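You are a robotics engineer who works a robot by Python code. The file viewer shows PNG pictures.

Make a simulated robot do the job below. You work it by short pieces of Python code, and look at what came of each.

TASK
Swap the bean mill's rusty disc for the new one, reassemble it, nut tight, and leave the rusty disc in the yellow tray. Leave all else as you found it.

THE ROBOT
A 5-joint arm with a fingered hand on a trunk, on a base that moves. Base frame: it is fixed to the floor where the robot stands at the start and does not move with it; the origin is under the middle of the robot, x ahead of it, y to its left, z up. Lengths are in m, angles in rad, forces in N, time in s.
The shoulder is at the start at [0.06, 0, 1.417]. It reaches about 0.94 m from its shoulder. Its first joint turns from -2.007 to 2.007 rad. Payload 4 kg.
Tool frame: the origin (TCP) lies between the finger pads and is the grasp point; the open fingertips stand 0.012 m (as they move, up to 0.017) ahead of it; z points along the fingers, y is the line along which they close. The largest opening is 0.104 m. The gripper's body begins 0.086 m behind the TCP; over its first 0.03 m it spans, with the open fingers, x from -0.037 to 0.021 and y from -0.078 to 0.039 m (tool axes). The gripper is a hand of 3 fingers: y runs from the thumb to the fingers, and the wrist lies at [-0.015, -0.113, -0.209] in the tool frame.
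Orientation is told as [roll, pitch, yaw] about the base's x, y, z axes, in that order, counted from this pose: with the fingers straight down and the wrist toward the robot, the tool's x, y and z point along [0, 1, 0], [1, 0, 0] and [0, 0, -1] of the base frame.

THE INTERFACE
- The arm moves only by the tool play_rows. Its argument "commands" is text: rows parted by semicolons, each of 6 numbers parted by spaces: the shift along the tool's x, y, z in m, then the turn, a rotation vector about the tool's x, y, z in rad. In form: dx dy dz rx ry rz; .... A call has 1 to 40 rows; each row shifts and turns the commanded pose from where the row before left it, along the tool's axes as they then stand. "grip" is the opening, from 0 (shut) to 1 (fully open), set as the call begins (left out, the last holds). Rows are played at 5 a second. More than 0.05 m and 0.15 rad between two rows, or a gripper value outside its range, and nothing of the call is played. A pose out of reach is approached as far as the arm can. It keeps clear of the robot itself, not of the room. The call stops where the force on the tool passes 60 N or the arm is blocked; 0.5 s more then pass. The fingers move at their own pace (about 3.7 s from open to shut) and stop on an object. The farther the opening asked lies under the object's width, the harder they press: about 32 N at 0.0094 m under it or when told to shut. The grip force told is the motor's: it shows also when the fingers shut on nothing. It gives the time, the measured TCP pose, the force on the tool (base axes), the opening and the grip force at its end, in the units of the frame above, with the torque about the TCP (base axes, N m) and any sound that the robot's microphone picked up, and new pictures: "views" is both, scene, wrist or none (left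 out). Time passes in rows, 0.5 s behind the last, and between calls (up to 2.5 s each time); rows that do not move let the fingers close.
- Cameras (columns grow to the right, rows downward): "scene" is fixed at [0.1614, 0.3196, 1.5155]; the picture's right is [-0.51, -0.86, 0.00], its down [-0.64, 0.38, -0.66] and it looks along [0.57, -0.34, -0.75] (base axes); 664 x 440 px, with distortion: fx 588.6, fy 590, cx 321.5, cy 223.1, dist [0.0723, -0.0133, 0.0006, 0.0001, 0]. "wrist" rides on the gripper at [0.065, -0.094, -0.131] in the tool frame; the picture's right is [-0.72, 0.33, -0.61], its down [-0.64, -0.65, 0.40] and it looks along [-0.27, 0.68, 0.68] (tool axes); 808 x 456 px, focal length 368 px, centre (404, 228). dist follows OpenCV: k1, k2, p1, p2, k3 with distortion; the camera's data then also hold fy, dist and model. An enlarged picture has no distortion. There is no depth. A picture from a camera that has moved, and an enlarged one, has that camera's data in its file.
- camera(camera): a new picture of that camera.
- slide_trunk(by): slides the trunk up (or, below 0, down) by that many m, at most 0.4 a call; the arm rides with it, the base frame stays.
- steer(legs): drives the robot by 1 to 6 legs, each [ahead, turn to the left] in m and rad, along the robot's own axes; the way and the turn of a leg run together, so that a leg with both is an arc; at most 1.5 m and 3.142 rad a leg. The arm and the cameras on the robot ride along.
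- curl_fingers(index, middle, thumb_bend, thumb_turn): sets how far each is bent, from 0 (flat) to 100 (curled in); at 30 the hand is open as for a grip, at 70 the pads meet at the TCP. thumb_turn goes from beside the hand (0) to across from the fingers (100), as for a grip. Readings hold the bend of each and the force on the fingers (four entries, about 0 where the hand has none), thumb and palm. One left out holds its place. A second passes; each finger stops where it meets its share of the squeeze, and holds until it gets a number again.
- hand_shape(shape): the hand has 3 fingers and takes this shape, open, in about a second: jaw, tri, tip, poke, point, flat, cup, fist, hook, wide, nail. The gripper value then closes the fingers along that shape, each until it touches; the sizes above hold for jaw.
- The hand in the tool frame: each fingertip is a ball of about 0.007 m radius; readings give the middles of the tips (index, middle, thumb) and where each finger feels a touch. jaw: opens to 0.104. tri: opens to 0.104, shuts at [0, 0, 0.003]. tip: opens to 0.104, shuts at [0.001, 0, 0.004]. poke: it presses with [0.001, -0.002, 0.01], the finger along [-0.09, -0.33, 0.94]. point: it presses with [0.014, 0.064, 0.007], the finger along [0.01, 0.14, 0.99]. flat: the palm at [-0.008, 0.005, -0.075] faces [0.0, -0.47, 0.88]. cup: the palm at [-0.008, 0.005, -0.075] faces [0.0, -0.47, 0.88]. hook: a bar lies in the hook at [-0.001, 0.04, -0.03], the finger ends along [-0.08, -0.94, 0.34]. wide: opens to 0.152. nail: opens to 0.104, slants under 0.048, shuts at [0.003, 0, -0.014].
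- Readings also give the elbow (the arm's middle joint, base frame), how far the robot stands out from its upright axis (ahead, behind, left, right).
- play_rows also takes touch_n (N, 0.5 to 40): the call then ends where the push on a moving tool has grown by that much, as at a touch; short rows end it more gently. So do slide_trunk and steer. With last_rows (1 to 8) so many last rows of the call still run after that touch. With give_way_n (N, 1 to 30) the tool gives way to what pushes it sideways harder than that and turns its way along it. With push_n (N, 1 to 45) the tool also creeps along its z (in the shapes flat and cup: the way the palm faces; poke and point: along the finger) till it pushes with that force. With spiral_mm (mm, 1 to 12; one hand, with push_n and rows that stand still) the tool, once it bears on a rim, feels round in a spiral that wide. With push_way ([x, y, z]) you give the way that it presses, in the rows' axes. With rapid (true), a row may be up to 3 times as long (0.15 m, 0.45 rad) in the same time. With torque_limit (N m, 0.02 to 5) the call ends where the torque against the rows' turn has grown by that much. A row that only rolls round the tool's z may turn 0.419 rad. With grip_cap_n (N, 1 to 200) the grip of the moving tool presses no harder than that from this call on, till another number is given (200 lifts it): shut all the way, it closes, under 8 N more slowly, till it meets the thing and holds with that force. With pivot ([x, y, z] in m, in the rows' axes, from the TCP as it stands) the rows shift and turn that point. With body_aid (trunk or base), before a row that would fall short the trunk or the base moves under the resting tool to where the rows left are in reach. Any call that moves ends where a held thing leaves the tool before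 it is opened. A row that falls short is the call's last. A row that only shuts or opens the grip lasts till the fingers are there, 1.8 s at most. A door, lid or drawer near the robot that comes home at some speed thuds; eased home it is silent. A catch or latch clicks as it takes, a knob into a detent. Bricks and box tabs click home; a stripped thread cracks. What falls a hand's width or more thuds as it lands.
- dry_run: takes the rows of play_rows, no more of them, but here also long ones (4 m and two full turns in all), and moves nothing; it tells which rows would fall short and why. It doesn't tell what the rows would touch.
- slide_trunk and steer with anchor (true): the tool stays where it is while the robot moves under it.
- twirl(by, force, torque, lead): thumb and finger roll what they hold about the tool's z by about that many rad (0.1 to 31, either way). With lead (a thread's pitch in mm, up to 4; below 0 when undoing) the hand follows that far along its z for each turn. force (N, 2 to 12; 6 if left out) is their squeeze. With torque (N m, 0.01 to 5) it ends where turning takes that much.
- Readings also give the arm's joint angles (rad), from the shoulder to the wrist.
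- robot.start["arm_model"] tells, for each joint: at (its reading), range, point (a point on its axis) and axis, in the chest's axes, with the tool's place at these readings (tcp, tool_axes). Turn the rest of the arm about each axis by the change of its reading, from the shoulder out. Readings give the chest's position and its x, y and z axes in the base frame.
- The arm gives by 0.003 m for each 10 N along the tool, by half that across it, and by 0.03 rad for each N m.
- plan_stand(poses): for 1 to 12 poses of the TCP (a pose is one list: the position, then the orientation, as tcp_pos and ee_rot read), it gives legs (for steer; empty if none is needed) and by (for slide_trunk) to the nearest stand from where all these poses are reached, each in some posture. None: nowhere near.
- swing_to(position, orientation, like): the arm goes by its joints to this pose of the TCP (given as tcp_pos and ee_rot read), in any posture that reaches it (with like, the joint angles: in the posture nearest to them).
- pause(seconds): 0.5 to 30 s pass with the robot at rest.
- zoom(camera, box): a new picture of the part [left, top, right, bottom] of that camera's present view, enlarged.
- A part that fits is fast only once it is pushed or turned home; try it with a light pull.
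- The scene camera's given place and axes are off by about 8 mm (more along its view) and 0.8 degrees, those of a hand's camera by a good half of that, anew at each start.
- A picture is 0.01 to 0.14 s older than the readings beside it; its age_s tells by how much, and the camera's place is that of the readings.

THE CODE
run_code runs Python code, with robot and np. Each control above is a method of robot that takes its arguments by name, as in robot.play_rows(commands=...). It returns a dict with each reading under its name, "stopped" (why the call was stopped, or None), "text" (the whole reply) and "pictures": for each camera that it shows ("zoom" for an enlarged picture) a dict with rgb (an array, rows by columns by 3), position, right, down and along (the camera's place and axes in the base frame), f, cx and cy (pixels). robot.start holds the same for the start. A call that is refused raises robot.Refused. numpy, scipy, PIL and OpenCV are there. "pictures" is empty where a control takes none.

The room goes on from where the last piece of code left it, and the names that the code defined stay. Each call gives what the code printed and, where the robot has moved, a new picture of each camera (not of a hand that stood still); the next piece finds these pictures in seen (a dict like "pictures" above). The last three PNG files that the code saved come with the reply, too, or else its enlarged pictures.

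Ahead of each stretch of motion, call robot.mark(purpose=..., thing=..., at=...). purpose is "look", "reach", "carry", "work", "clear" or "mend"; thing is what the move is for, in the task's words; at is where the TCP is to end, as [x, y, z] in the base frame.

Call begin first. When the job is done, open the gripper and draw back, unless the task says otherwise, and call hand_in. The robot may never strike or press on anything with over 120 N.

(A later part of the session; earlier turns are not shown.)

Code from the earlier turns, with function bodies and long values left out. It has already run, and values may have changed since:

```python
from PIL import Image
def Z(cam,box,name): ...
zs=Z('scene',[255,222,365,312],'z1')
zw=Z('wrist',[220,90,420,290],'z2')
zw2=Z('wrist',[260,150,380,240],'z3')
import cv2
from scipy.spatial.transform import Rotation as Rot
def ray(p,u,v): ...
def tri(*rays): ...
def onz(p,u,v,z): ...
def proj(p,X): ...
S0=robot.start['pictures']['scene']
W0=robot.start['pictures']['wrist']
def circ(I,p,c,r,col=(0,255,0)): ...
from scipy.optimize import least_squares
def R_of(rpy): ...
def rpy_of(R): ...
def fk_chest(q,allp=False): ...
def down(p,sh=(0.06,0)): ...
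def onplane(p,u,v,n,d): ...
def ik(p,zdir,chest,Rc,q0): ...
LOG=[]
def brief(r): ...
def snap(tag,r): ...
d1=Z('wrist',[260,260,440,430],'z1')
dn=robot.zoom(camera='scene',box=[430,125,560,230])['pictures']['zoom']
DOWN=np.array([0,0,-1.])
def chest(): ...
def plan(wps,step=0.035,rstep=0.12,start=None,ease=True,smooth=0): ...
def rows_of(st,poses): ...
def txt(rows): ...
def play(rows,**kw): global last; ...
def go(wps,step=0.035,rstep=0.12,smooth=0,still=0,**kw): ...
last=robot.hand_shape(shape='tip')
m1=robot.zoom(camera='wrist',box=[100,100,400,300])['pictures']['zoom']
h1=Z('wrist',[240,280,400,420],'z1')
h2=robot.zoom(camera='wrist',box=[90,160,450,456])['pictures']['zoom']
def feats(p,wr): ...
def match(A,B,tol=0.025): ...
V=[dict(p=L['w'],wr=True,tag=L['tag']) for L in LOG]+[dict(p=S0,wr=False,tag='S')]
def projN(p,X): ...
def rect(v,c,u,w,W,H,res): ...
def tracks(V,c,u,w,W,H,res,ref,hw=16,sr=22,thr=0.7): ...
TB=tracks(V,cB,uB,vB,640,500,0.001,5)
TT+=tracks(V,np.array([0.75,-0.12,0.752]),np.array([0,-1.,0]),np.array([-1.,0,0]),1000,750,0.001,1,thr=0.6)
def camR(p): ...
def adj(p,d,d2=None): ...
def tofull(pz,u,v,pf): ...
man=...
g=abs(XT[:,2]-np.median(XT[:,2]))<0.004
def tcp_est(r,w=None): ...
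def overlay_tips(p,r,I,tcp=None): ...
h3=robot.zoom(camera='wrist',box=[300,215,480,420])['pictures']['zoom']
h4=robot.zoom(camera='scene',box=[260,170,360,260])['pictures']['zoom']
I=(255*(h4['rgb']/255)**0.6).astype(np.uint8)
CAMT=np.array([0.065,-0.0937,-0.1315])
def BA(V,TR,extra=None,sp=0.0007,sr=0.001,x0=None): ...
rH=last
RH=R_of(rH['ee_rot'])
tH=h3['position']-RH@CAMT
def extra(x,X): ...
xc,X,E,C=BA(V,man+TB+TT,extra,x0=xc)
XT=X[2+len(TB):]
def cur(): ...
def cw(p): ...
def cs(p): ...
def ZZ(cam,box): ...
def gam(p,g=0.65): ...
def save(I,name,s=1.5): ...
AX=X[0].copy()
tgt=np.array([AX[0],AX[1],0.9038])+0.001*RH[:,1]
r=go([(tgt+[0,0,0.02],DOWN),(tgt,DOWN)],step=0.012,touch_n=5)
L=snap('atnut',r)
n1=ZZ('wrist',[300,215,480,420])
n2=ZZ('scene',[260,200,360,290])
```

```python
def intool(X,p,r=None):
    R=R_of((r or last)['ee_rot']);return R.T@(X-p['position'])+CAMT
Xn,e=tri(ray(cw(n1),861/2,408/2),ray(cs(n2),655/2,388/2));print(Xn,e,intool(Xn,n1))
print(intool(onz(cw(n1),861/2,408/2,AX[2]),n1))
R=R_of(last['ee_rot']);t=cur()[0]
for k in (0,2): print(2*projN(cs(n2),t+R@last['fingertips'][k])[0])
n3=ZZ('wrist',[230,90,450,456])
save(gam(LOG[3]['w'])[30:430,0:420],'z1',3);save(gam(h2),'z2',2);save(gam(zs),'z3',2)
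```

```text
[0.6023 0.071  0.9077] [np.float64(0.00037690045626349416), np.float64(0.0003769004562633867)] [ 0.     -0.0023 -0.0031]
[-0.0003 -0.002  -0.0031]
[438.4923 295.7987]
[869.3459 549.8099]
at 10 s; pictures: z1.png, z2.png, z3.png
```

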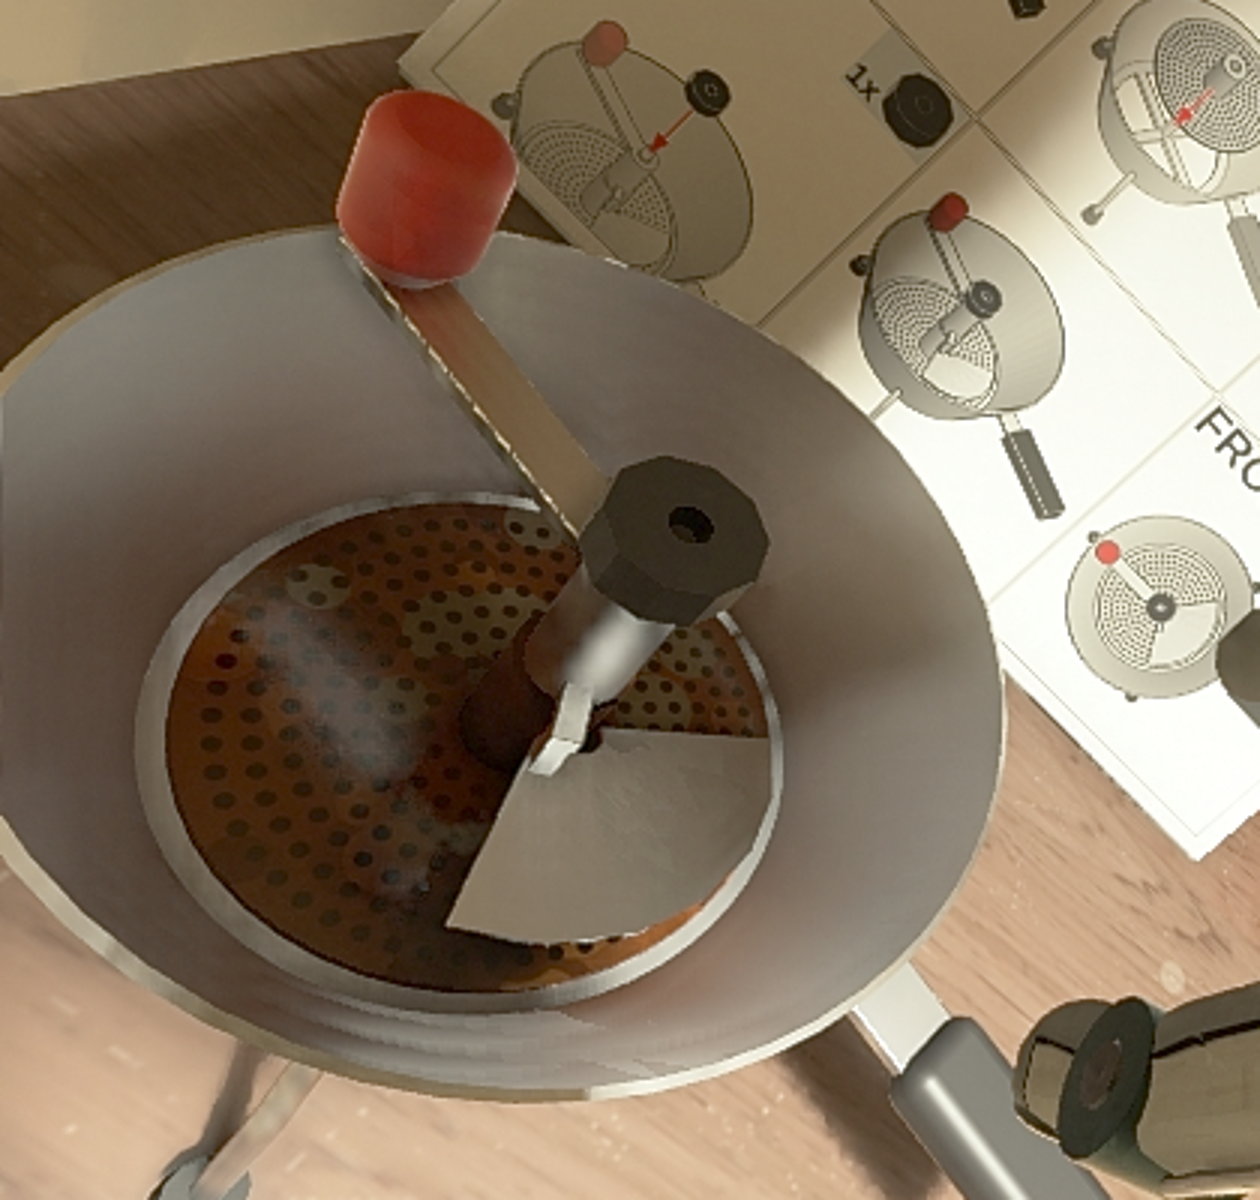

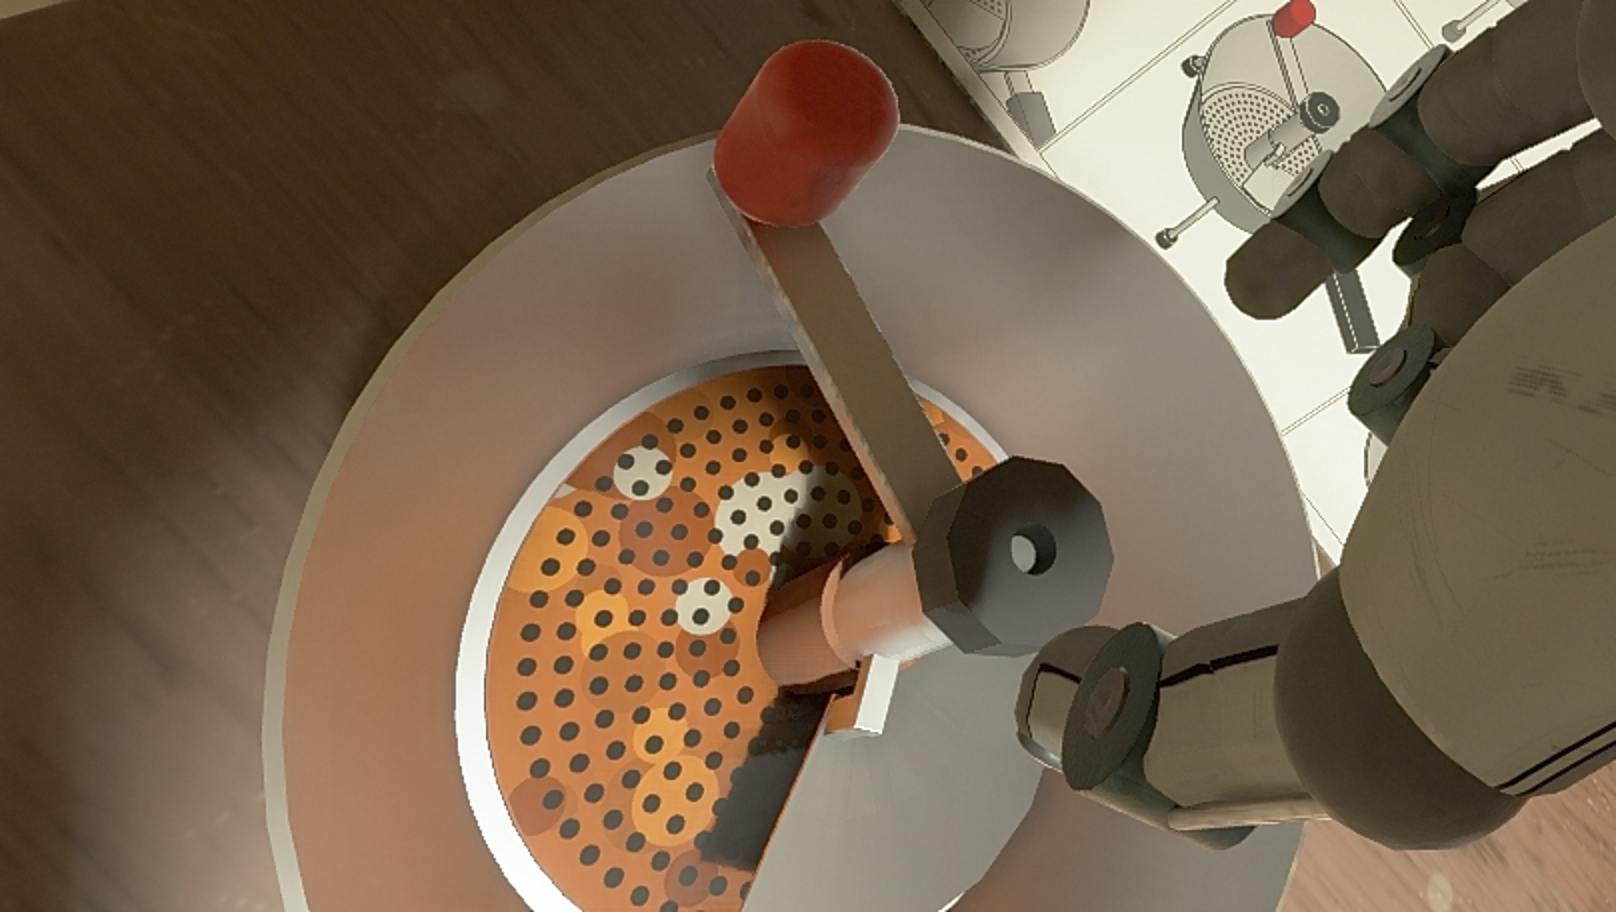

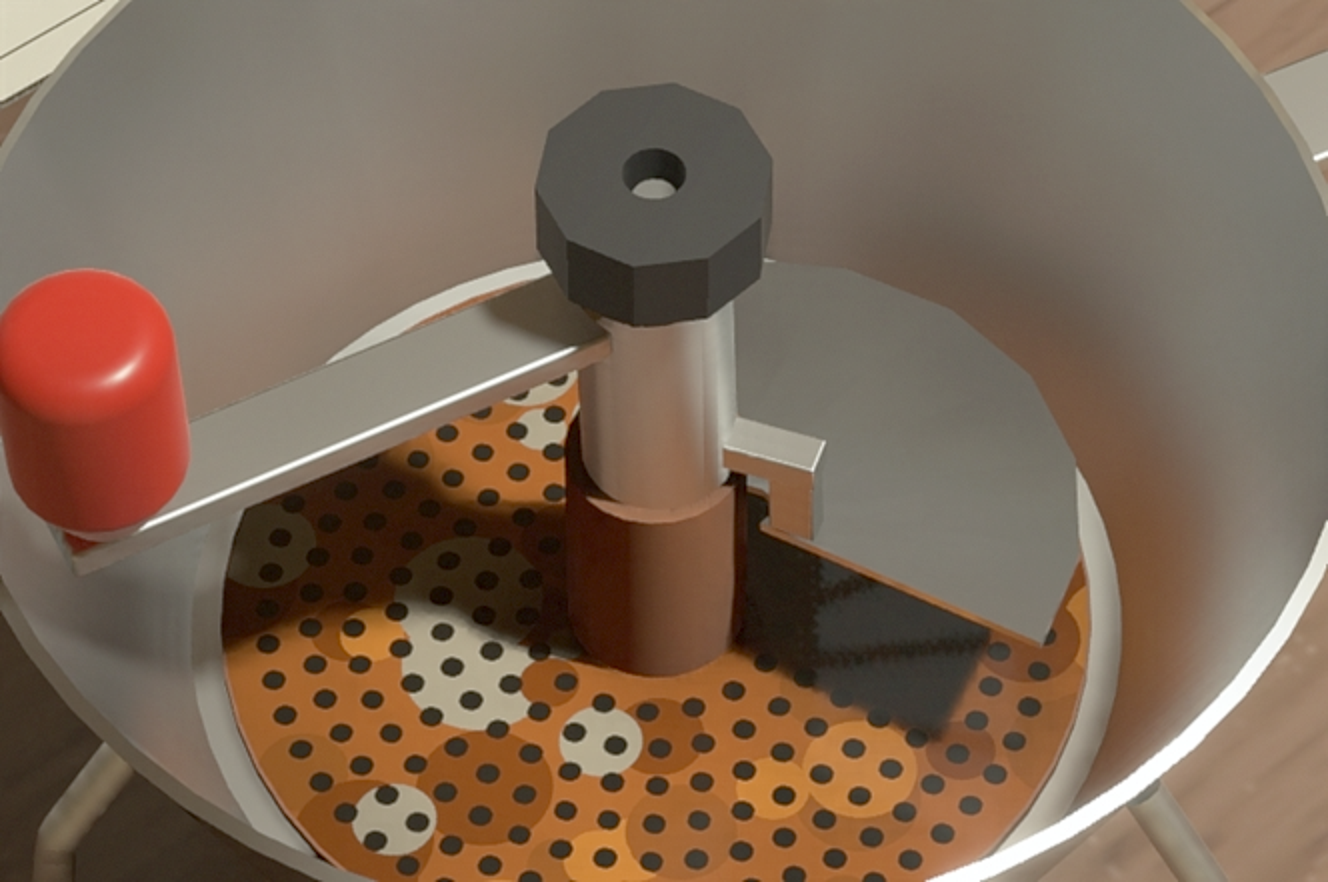

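```python
Cm=C[3]
def mid(u,v): return ray(Cm,u/3,v/3+30)
def pol(P): d=P-AX;return np.round([np.hypot(d[0],d[1]),np.degrees(np.arctan2(d[1],d[0])),P[2]],4)
G={}
for nme,rs in dict(hiOut=(mid(447,926),ray(cs(zs),1044/2,641/2)),loOut=(mid(770,738),ray(cw(n1),800/2,625/2)),
   hiIn=(ray(cs(zs),761/2,524/2),ray(cw(n1),470/2,684/2),ray(cw(zw2),349,393)),
   armEnd=(ray(cs(zs),76/2,558/2),ray(cw(zw),275,104),mid(340,234)),
   armRoot=(ray(cs(zs),610/2,341/2),ray(cw(zw2),416,166)),
   dischole=(ray(cs(zs),617/2,745/2),ray(cw(n1),229/2,558/2),ray(cw(h2),701/2,616/2)),
   dischole2=(ray(cs(zs),376/2,841/2),ray(cw(n1),101/2,299/2),mid(308,570))).items():
    P,e=tri(*rs);G[nme]=P;print(nme,P,pol(P),np.round(e,4))
print('loIn',pol(onz(cw(m1),293,394,G['loOut'][2])))
robot.mark(purpose='work',thing='nut',at=[0.604,0.072,0.906])
last=robot.twirl(by=-6.28,lead=-2.0,force=8);print(last['text'])
n4=ZZ('wrist',[300,215,480,420]);n5=ZZ('scene',[260,200,360,290])
save(gam(n4),'z1',2);save(gam(n5),'z2',2)
```

```text
hiOut [0.5507 0.0389 0.8399] [   0.0607 -147.8192    0.8399] [0.0001 0.0001]
loOut [0.6467 0.0329 0.8178] [  0.0588 -40.5842   0.8178] [0.0001 0.0001]
hiIn [0.5889 0.0615 0.838 ] [   0.0163 -143.6494    0.838 ] [0.0004 0.0001 0.0003]
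armEnd [0.6002 0.1589 0.8846] [ 0.0877 91.1561  0.8846] [0.0007 0.001  0.0005]
armRoot [0.5948 0.0819 0.887 ] [  0.0129 124.0668   0.887 ] [0.0006 0.0006]
dischole [0.5837 0.0885 0.8089] [  0.0252 136.5931   0.8089] [0.0001 0.0004 0.0003]
dischole2 [0.5876 0.1259 0.809 ] [  0.0565 104.7837   0.809 ] [0.0009 0.0005 0.0013]
loIn [  0.0163 -49.2009   0.8178]
clock: 13.1
tcp_pos: [0.604, 0.0724, 0.9038]
ee_rot: [0.001, 0.0, 0.406]
wrist_force: [0.6, 1.3, 0.8]
mean force: [0.47, 1.29, -0.22]
torque: [0.04, 0.01, 0.01]
gripper_width: 0.0262
grasp_force: 8.3
shape: tip
bend: [61.0, 99.0, 58.0, 100.0]
finger forces: [7.7, 0.1, 0.0, 0.0, 6.7, 0.1]
fingertips: [[0.0004, 0.0175, 0.0038], [-0.0091, -0.0028, -0.0575], [-0.0003, -0.0223, 0.003]]
touch: [[-0.0012, 0.0134, 0.0042], -, [0.0007, -0.0184, 0.003]]
joint angles: [-0.827, 1.314, 0.0, 2.053, 0.0, -0.871, 0.003]
elbow: [0.543, 0.0302, 1.4678]
trunk travel left (down, up): [-0.93, 0.06]
robot x, y, heading: [0.1776, -0.0787, -0.416]
stands out: [0.37, 0.286, 0.354, 0.326]
chest position: [0.181, -0.0788, 1.4163]
chest axes: [[0.9138, -0.4061, 0.0], [0.4061, 0.9138, -0.0004], [0.0002, 0.0003, 1.0]]
fingers rolled: 0.0
strokes: 0
stopped: the wrist has no room to roll
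at 13 s; pictures: scene, wrist, z1.png, z2.png
```

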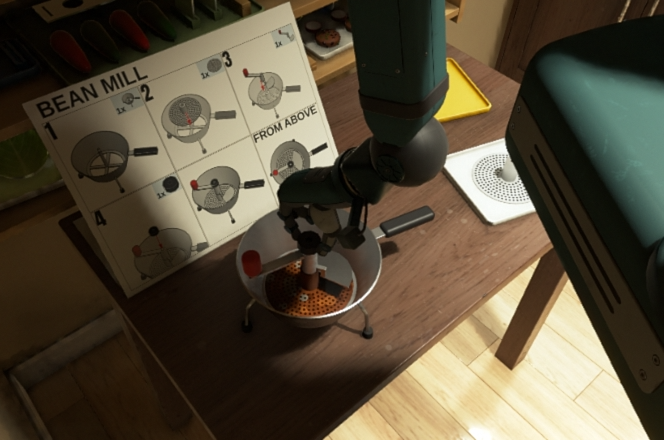

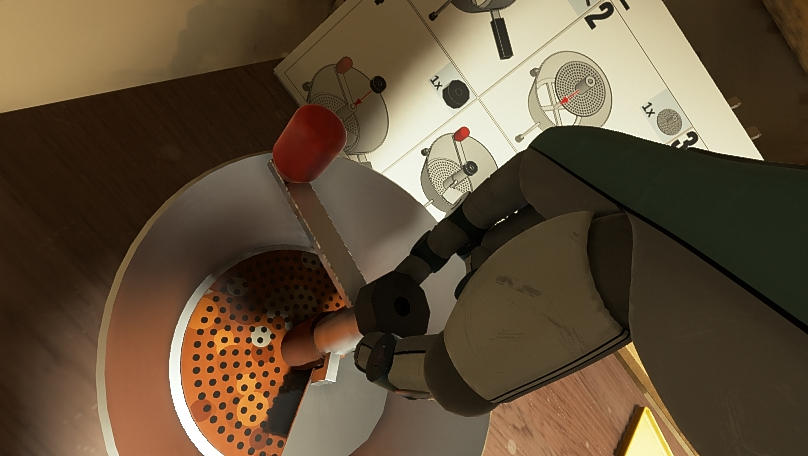

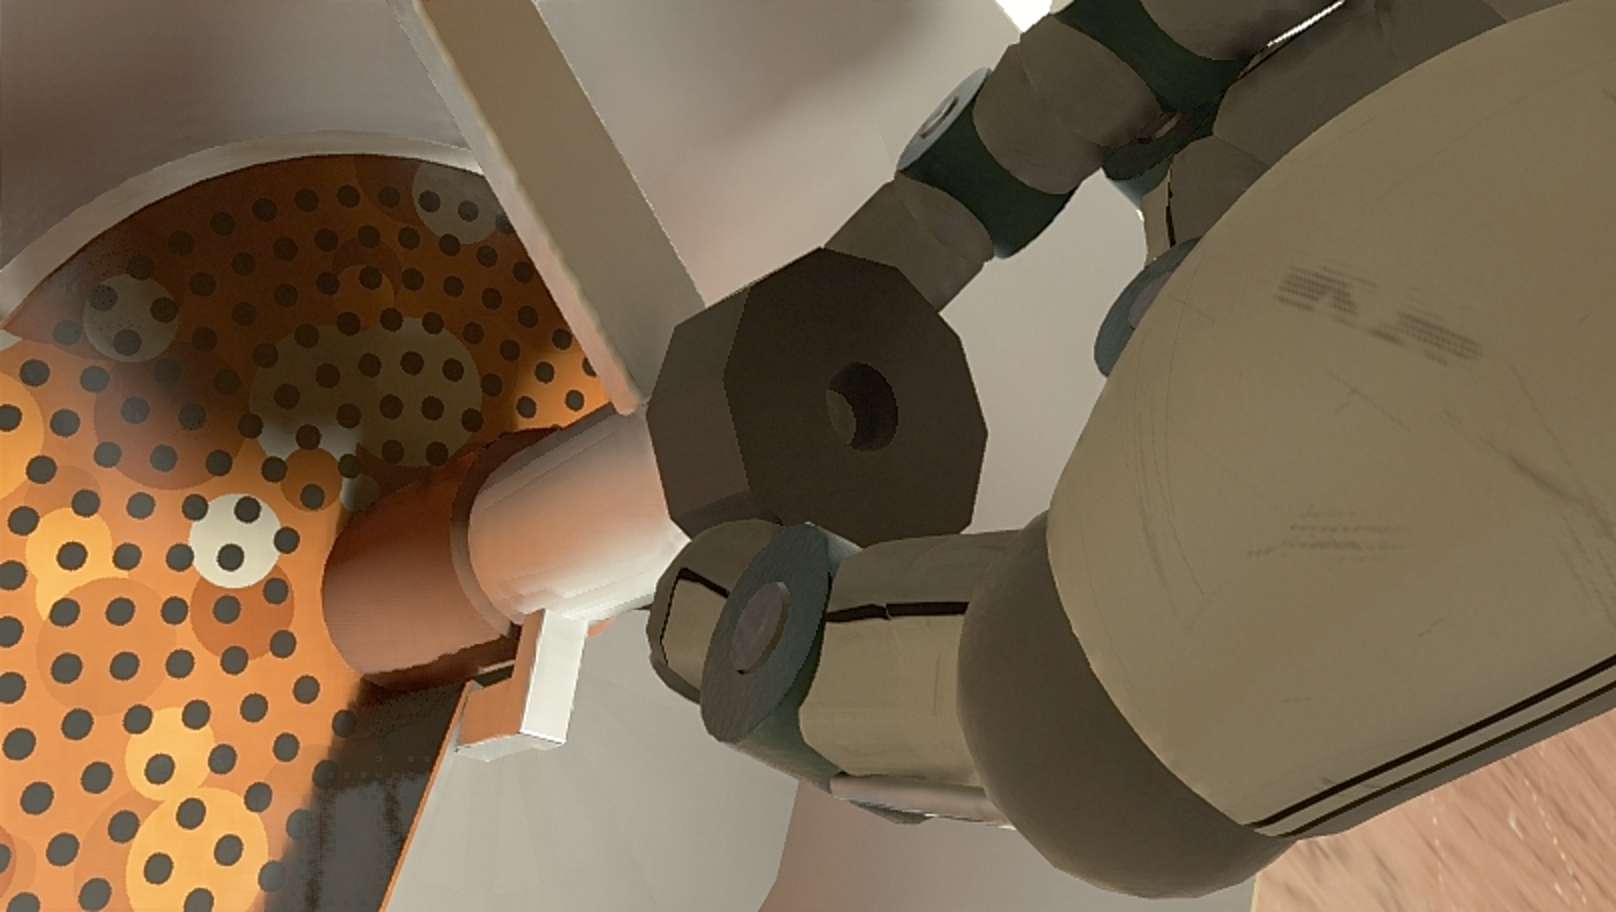

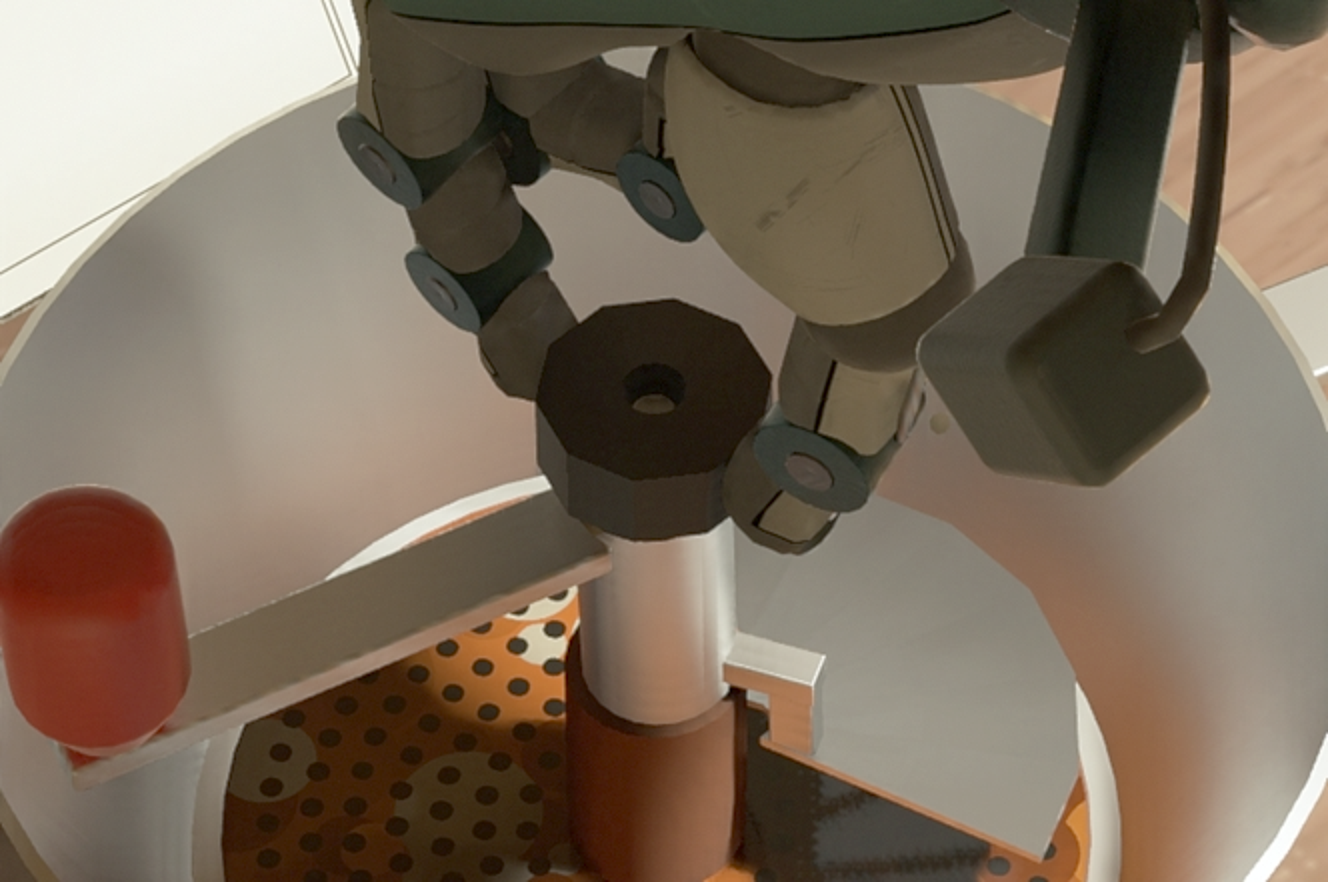

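```python
try:
    last=robot.twirl(by=-1.0,force=10);print(last['text'])
except robot.Refused as e: print('refused',e)
n4=ZZ('wrist',[300,215,480,420]);save(gam(n4),'z1',1.5)
```

```text
clock: 22.0
tcp_pos: [0.6052, 0.0712, 0.902]
ee_rot: [-0.004, -0.004, 0.412]
wrist_force: [-0.4, -0.5, 0.2]
torque: [-0.03, 0.05, -0.01]
gripper_width: 0.0359
grasp_force: 0.1
shape: tip
bend: [57.0, 95.0, 54.0, 100.0]
finger forces: [0.0, 0.1, 0.1, 0.1, 0.1, 0.0]
fingertips: [[0.001, 0.0224, 0.0038], [-0.0091, -0.0026, -0.0498], [-0.0001, -0.0269, 0.0028]]
joint angles: [-0.826, 1.316, 0.0, 2.053, 0.0, -0.876, -0.003]
elbow: [0.5446, 0.0324, 1.4641]
trunk travel left (down, up): [-0.93, 0.06]
robot x, y, heading: [0.1776, -0.0787, -0.416]
stands out: [0.37, 0.286, 0.354, 0.326]
chest position: [0.1809, -0.0789, 1.4163]
chest axes: [[0.9138, -0.4062, 0.0], [0.4062, 0.9138, -0.0002], [0.0001, 0.0002, 1.0]]
fingers rolled: -1.047
strokes: 4
at 22 s; pictures: scene, wrist, z1.png
```

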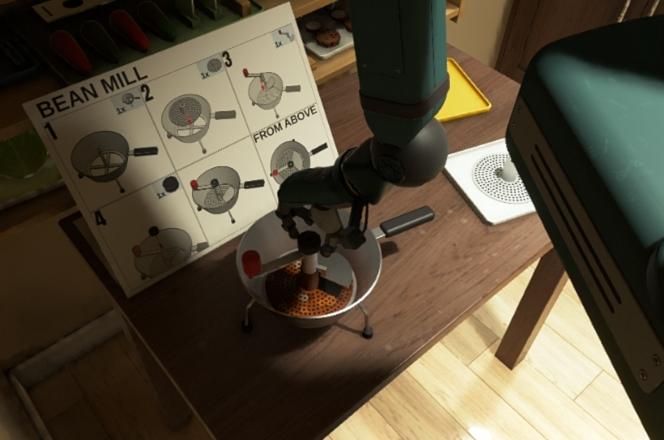

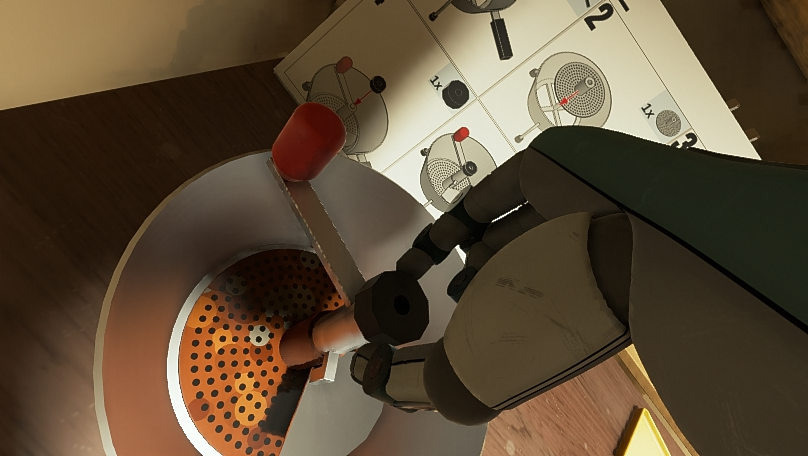

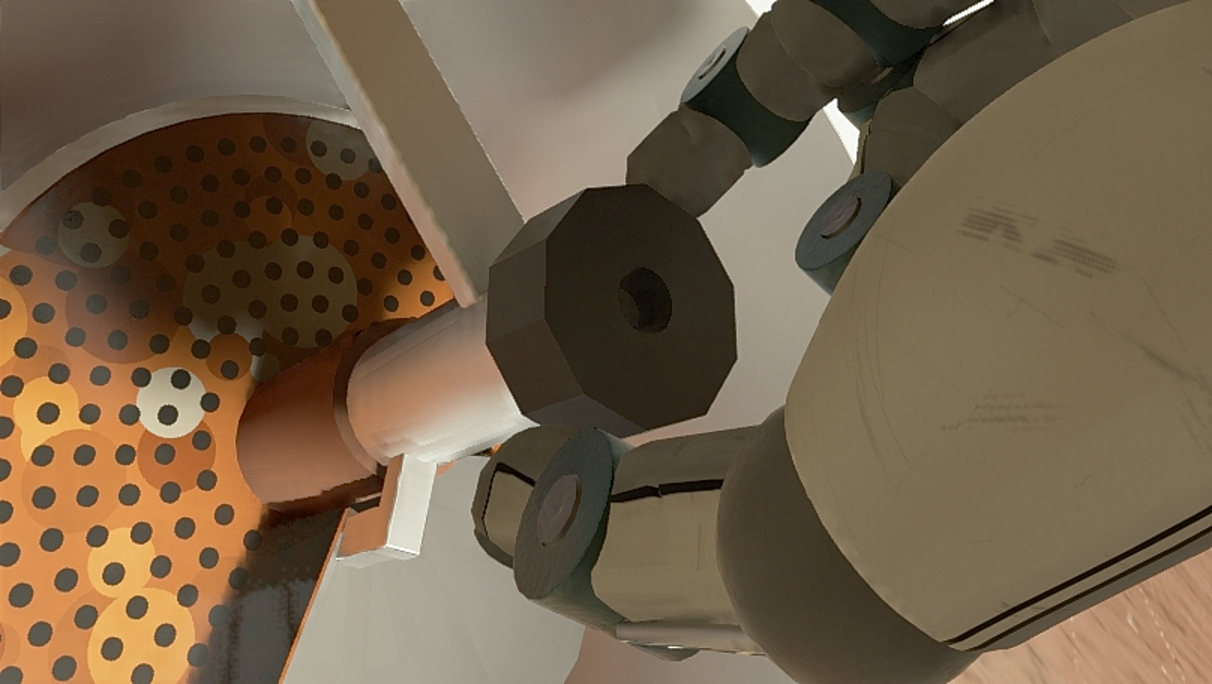

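```python
from scipy.ndimage import map_coordinates,gaussian_filter
from scipy.optimize import minimize
def edge_img(p,s=1.0):
    g=np.log(p['rgb'].astype(float)+12)
    gx=np.stack([gaussian_filter(g[...,k],s,order=(0,1)) for k in range(3)],-1);gy=np.stack([gaussian_filter(g[...,k],s,order=(1,0)) for k in range(3)],-1)
    return gx,gy
def edge_score(E,uv,tn,cap=0.06):
    nrm=np.c_[-tn[:,1],tn[:,0]];nrm/=np.linalg.norm(nrm,axis=1,keepdims=True)+1e-12
    co=[uv[:,1]-0.5,uv[:,0]-0.5]
    v=np.sqrt(sum((map_coordinates(E[0][...,k],co,order=1)*nrm[:,0]+map_coordinates(E[1][...,k],co,order=1)*nrm[:,1])**2 for k in range(3)))
    return np.mean(np.log1p(v/cap))
def nut_pts(c,ang,Rn=0.016,rh=0.004):
    a_=ang+np.arange(11)*np.pi/5;Vx=np.c_[Rn*np.cos(a_),Rn*np.sin(a_),0*a_]
    t=np.linspace(0.08,0.92,8)[:,None];P=[Vx[i]+(Vx[i+1]-Vx[i])*t for i in range(10)];Tn=[np.repeat([Vx[i+1]-Vx[i]],8,0) for i in range(10)]
    b_=np.linspace(0,2*np.pi,30,endpoint=False);P.append(np.c_[rh*np.cos(b_),rh*np.sin(b_),0*b_]);Tn.append(np.c_[-np.sin(b_),np.cos(b_),0*b_]*0.01)
    return np.vstack(P)+c,np.vstack(Tn)
def sc(cam,E,P,Tn):
    uv=projN(cam,P)[0];return edge_score(E,uv,projN(cam,P+0.01*Tn)[0]-uv)
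def fit_nut(p,c0,zr=(-0.002,0.012),show=None):
    cam=cs(p);E=edge_img(p,1.0);rt=cam['right']
    def f(x): return -sc(cam,E,*nut_pts(c0+rt*x[0]*1e-3+[0,0,x[1]*1e-3],np.radians(x[2]*10),x[3]*1e-3))
    g=min(([0,z*1e3,a/10,15.6] for z in np.arange(*zr,0.0005) for a in range(0,36,4)),key=f)
    s=minimize(f,g,method='Nelder-Mead',options=dict(initial_simplex=np.r_[[g],g+0.3*np.eye(4)],xatol=0.005,fatol=1e-5))
    x=s.x
    if show:
        I=gam(p).copy()
        for uv in projN(cam,nut_pts(c0+rt*x[0]*1e-3+[0,0,x[1]*1e-3],np.radians(x[2]*10),x[3]*1e-3)[0])[0]: I[int(uv[1]),int(uv[0])]=(0,255,0)
        save(I,show,1.5)
    return dict(side=round(x[0],2),rise=round(x[1],2),ang=round((x[2]*10)%36,1),R=round(x[3],2),score=round(-s.fun,2))
n6=ZZ('scene',[260,200,360,290])
for p in (zs,n2,n5,n6): print(fit_nut(p,AX,show='z1'))
print(tcp_est(last,n4))
```

```text
{'side': np.float64(-0.03), 'rise': np.float64(-0.22), 'ang': np.float64(32.4), 'R': np.float64(16.06), 'score': np.float64(1.68)}
{'side': np.float64(-0.05), 'rise': np.float64(-0.32), 'ang': np.float64(31.8), 'R': np.float64(15.94), 'score': np.float64(2.08)}
{'side': np.float64(-0.1), 'rise': np.float64(-0.27), 'ang': np.float64(32.6), 'R': np.float64(15.95), 'score': np.float64(1.92)}
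{'side': np.float64(-0.05), 'rise': np.float64(0.03), 'ang': np.float64(12.9), 'R': np.float64(15.96), 'score': np.float64(1.98)}
[[0.6052 0.0712 0.902 ]
 [0.6045 0.0722 0.9029]
 [0.6051 0.0714 0.9048]]
at 22 s; pictures: z1.png
```

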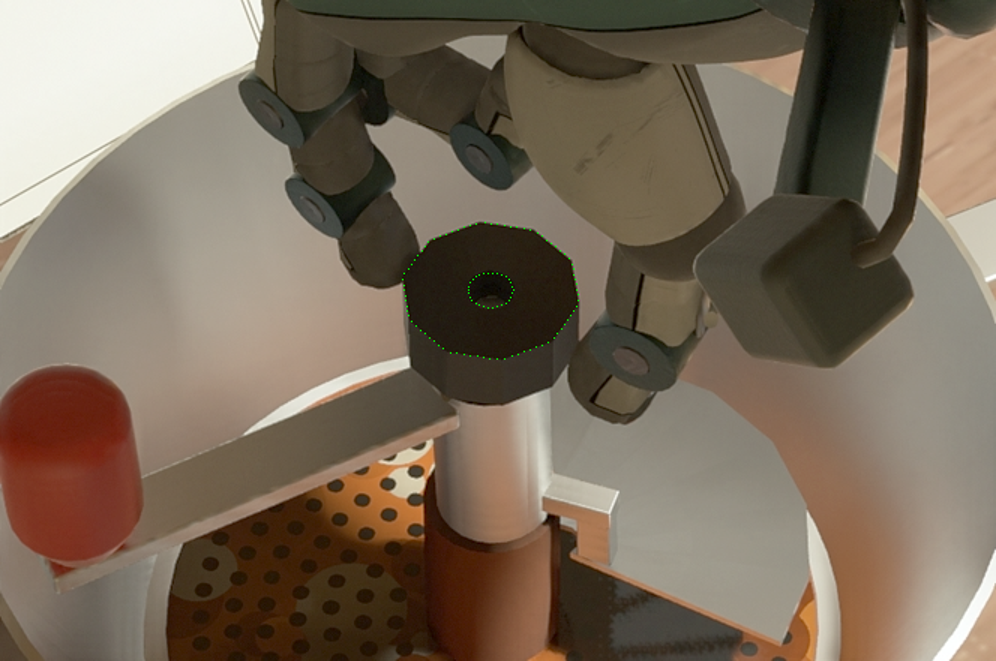

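```python
import datetime
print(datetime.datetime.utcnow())
def fnut(show=None,zr=(-0.002,0.016)):
    p=ZZ('scene',[270,205,350,280]);o=fit_nut(p,AX,zr,show);return {k:float(v) for k,v in o.items()}
def tw(**kw):
    global last
    last=robot.twirl(**kw);print([l for l in last['text'].split('\n') if l.split(':')[0] in('clock','tcp_pos','ee_rot','wrist_force','torque','gripper_width','fingertips') or l.split(':')[0] not in robot.start or l.startswith('stopped')])
robot.mark(purpose='work',thing='nut',at=[0.604,0.072,0.904])
for i in range(2):
    tw(by=-3.14,force=8);print(fnut('z1'))
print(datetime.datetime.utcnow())
```

```text
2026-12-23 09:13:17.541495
['clock: 37.0', 'tcp_pos: [0.6053, 0.0712, 0.902]', 'ee_rot: [-0.004, -0.004, 0.412]', 'wrist_force: [0.4, 0.0, 0.2]', 'mean force: [-0.78, -0.35, 0.18]', 'torque: [0.01, -0.02, -0.01]', 'gripper_width: 0.0367', 'fingertips: [[0.001, 0.0224, 0.0038], [-0.0078, -0.0026, -0.051], [-0.0001, -0.0269, 0.0028]]', 'fingers rolled: -3.142', 'strokes: 6']
{'side': -0.1, 'rise': 1.02, 'ang': 18.7, 'R': 15.96, 'score': 1.9}
['clock: 52.0', 'tcp_pos: [0.6053, 0.0712, 0.902]', 'ee_rot: [-0.004, -0.004, 0.412]', 'wrist_force: [-0.4, -0.4, -0.7]', 'mean force: [0.02, -0.41, 0.17]', 'torque: [0.01, 0.01, -0.01]', 'gripper_width: 0.0359', 'fingertips: [[0.0023, 0.0225, 0.0044], [-0.0093, -0.004, -0.05], [-0.0011, -0.0269, 0.0024]]', 'fingers rolled: -3.107', 'strokes: 6']
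{'side': -0.1, 'rise': 1.88, 'ang': 22.5, 'R': 15.96, 'score': 1.94}
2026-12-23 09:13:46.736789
at 52 s; pictures: scene, wrist, z1.png
```

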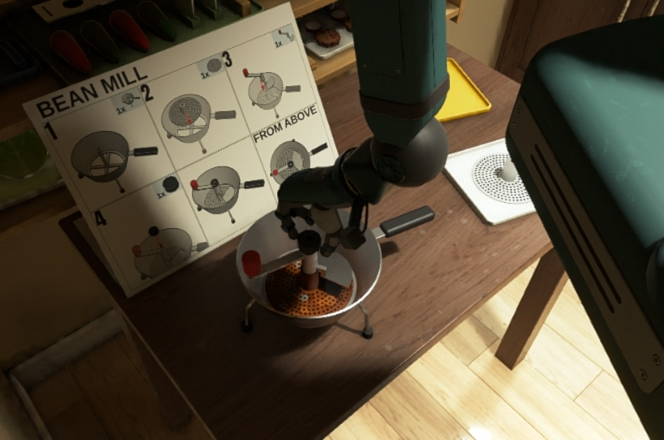

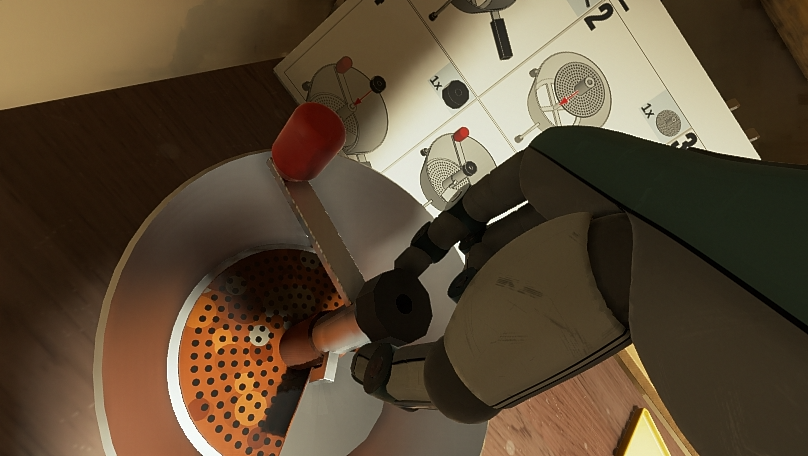

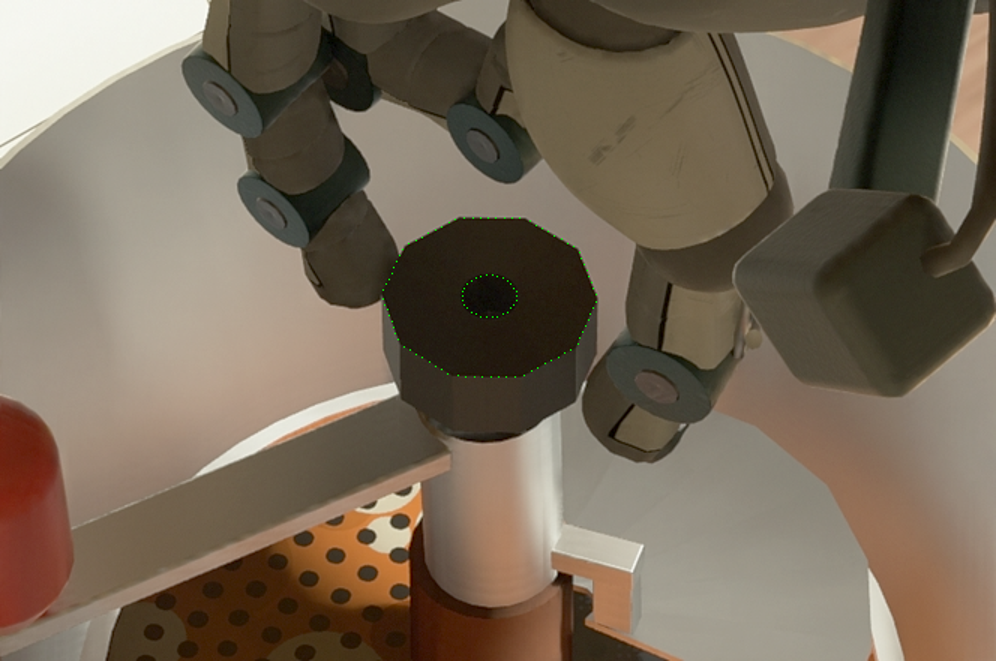

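```python
rises=[1.88];handup=0
for i in range(6):
    if rises[-1]-handup>1.5:
        dz=rises[-1]-handup+1.0;handup+=dz
        last=robot.play_rows(commands='0 0 %.4f 0 0 0'%(-dz/1000))
    tw(by=-3.14,force=8);o=fnut('z1');print(o);rises.append(o['rise'])
    if rises[-1]-rises[-2]<0.55 or abs(o['side'])>1: break
print(rises,handup)
n4=ZZ('wrist',[300,215,480,420]);save(gam(n4),'z2',1.5)
```

```text
['clock: 69.4', 'tcp_pos: [0.6042, 0.0729, 0.9061]', 'ee_rot: [-0.004, -0.004, 0.412]', 'wrist_force: [-1.0, -0.6, 0.5]', 'mean force: [0.21, 0.03, 0.04]', 'torque: [-0.02, 0.04, 0.01]', 'gripper_width: 0.0357', 'fingertips: [[0.0002, 0.0223, 0.0029], [-0.0084, -0.005, -0.0497], [-0.0014, -0.0278, 0.0024]]', 'fingers rolled: -3.124', 'strokes: 7']
{'side': -0.07, 'rise': 2.81, 'ang': 26.3, 'R': 15.96, 'score': 1.95}
['clock: 84.5', 'tcp_pos: [0.6042, 0.0729, 0.9061]', 'ee_rot: [-0.004, -0.004, 0.412]', 'wrist_force: [-0.3, -0.1, 1.1]', 'mean force: [0.07, -0.21, 0.07]', 'torque: [-0.01, 0.02, -0.02]', 'gripper_width: 0.0343', 'fingertips: [[0.0002, 0.0223, 0.0029], [-0.0093, -0.0026, -0.0515], [-0.0004, -0.027, 0.0035]]', 'fingers rolled: -3.124', 'strokes: 6']
{'side': 0.15, 'rise': 3.97, 'ang': 24.3, 'R': 15.95, 'score': 1.94}
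['clock: 97.5', 'tcp_pos: [0.6042, 0.0729, 0.9061]', 'ee_rot: [-0.004, -0.004, 0.412]', 'wrist_force: [0.3, 0.2, 0.5]', 'mean force: [-0.26, -0.33, -0.1]', 'torque: [0.02, 0.0, 0.02]', 'gripper_width: 0.0362', 'fingertips: [[0.0035, 0.0235, 0.004], [-0.0093, -0.0026, -0.0515], [-0.0026, -0.0259, 0.003]]', 'fingers rolled: -3.107', 'strokes: 5']
{'side': -0.35, 'rise': 3.89, 'ang': 29.3, 'R': 15.95, 'score': 1.95}
[1.88, 2.81, 3.97, 3.89] 2.88
at 98 s; pictures: scene, wrist, z1.png, z2.png
```

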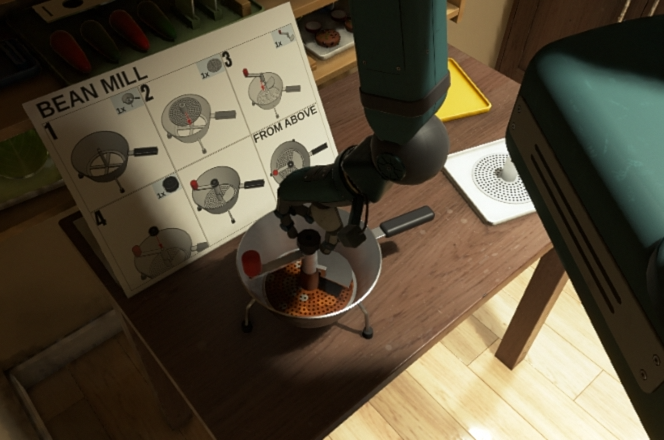

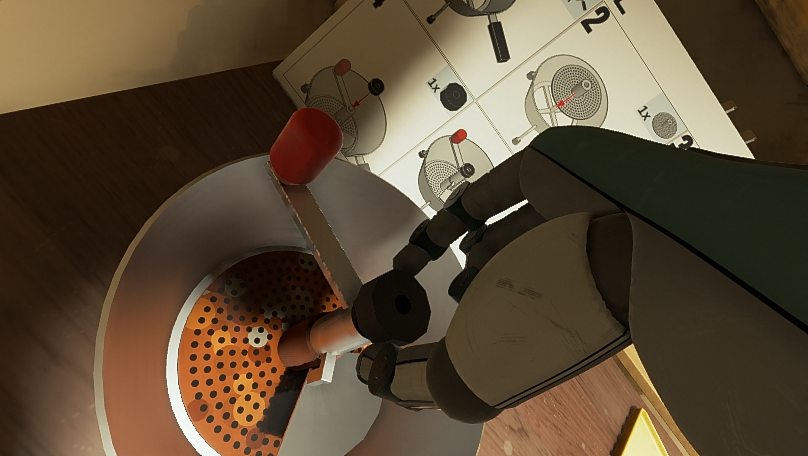

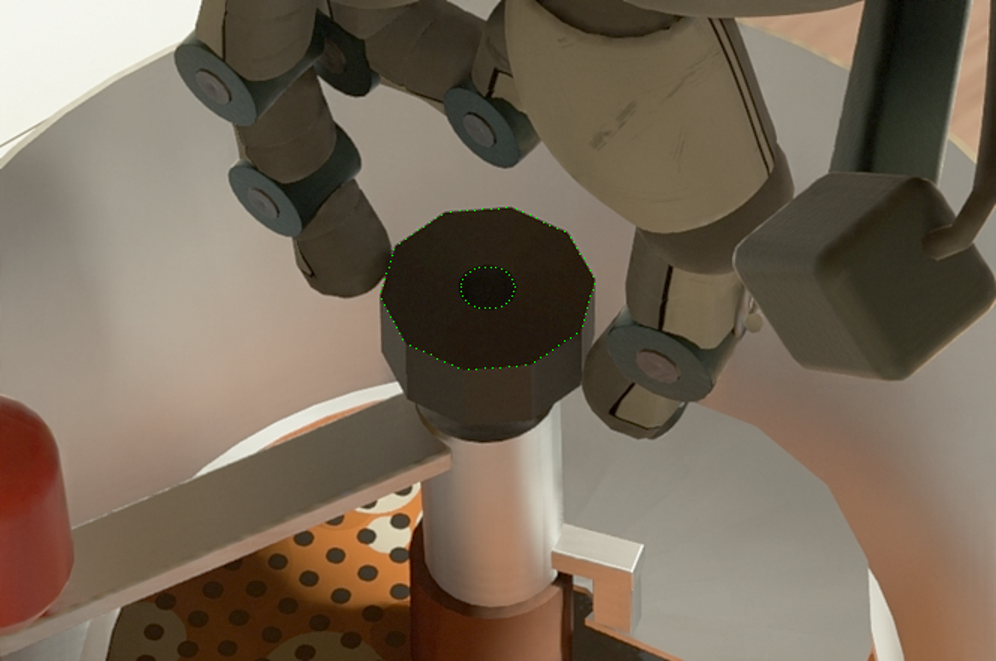

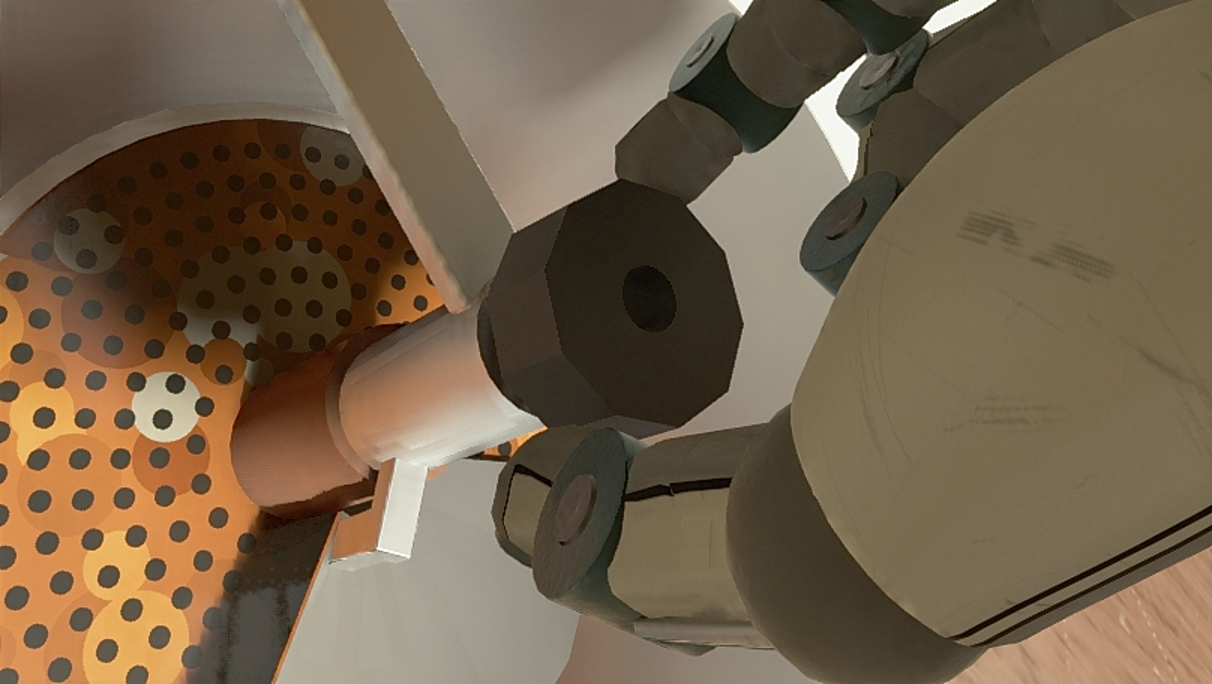

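```python
robot.mark(purpose='reach',thing='nut',at=[0.604,0.072,0.908])
r=play([[0,0,-0.0013,0,0,0]]+[np.zeros(6)]*4,grip=0.0,grip_cap_n=9);print(r.get('touch'))
if r['finger forces'][0]>3:
    robot.mark(purpose='carry',thing='nut',at=[0.604,0.072,0.935])
    NUTPOSE=cur();g0=ZZ('wrist',[300,215,480,420]);print(NUTPOSE[0],fnut())
    r=play([[0,0,-0.002,0,0,0]]*3+[[0,0,-0.005,0,0,0]]*5,touch_n=3.5)
g1=ZZ('wrist',[300,215,480,420]);g2=ZZ('scene',[260,190,360,280]);save(gam(g1),'z1',1.5);save(gam(g2),'z2',1.5)
```

```text
clock 99.0 | stopped None | tcp_pos [0.6046, 0.0711, 0.9072] | ee_rot [-0.004, -0.004, 0.412] | wrist_force [-1.4, -0.3, 0.0] | torque [0.02, 0.01, 0.0] | gripper_width 0.0263 | grasp_force 8.7 | finger forces [7.2, 0.1, 0.0, 0.0, 8.3, 0.1] | fingertips [[-0.0003, 0.0187, 0.0047], [-0.0083, -0.004, -0.0536], [0.0005, -0.0219, 0.0029]] | joint angles [-0.827, 1.304, 0.0, 2.065, 0.0, -0.874, -0.002] | chest position [0.1807, -0.079, 1.4163] | 
   ['mean force: [-0.58, -0.39, 0.07]', 'touch: [[0.0001, 0.0143, 0.0042], -, [0.001, -0.0157, 0.0035]]', "joints allow a turn about the tool's z of: [0.0, 0.0]"]
[[0.0001, 0.0143, 0.0042], None, [0.001, -0.0157, 0.0035]]
[0.6042 0.0715 0.9075] {'side': -0.65, 'rise': 5.24, 'ang': 27.6, 'R': 15.97, 'score': 1.85}
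clock 101.0 | stopped None | tcp_pos [0.604, 0.0714, 0.9388] | ee_rot [-0.004, -0.004, 0.412] | wrist_force [-0.1, 0.3, 0.7] | torque [-0.01, 0.0, 0.04] | gripper_width 0.0264 | grasp_force 9.3 | finger forces [8.5, 0.0, 0.0, 0.1, 8.5, 0.0] | fingertips [[0.0017, 0.0186, 0.0046], [-0.0082, -0.003, -0.0574], [-0.0012, -0.0219, 0.0027]] | joint angles [-0.826, 1.208, 0.0, 2.14, 0.0, -0.857, -0.003] | chest position [0.1808, -0.079, 1.4163] | 
   ['touch: [[0.0, 0.0147, 0.0041], -, [-0.0006, -0.0155, 0.0029]]', "joints allow a turn about the tool's z of: [0.0, 0.0]"]
at 101 s; pictures: scene, wrist, z1.png, z2.png
```

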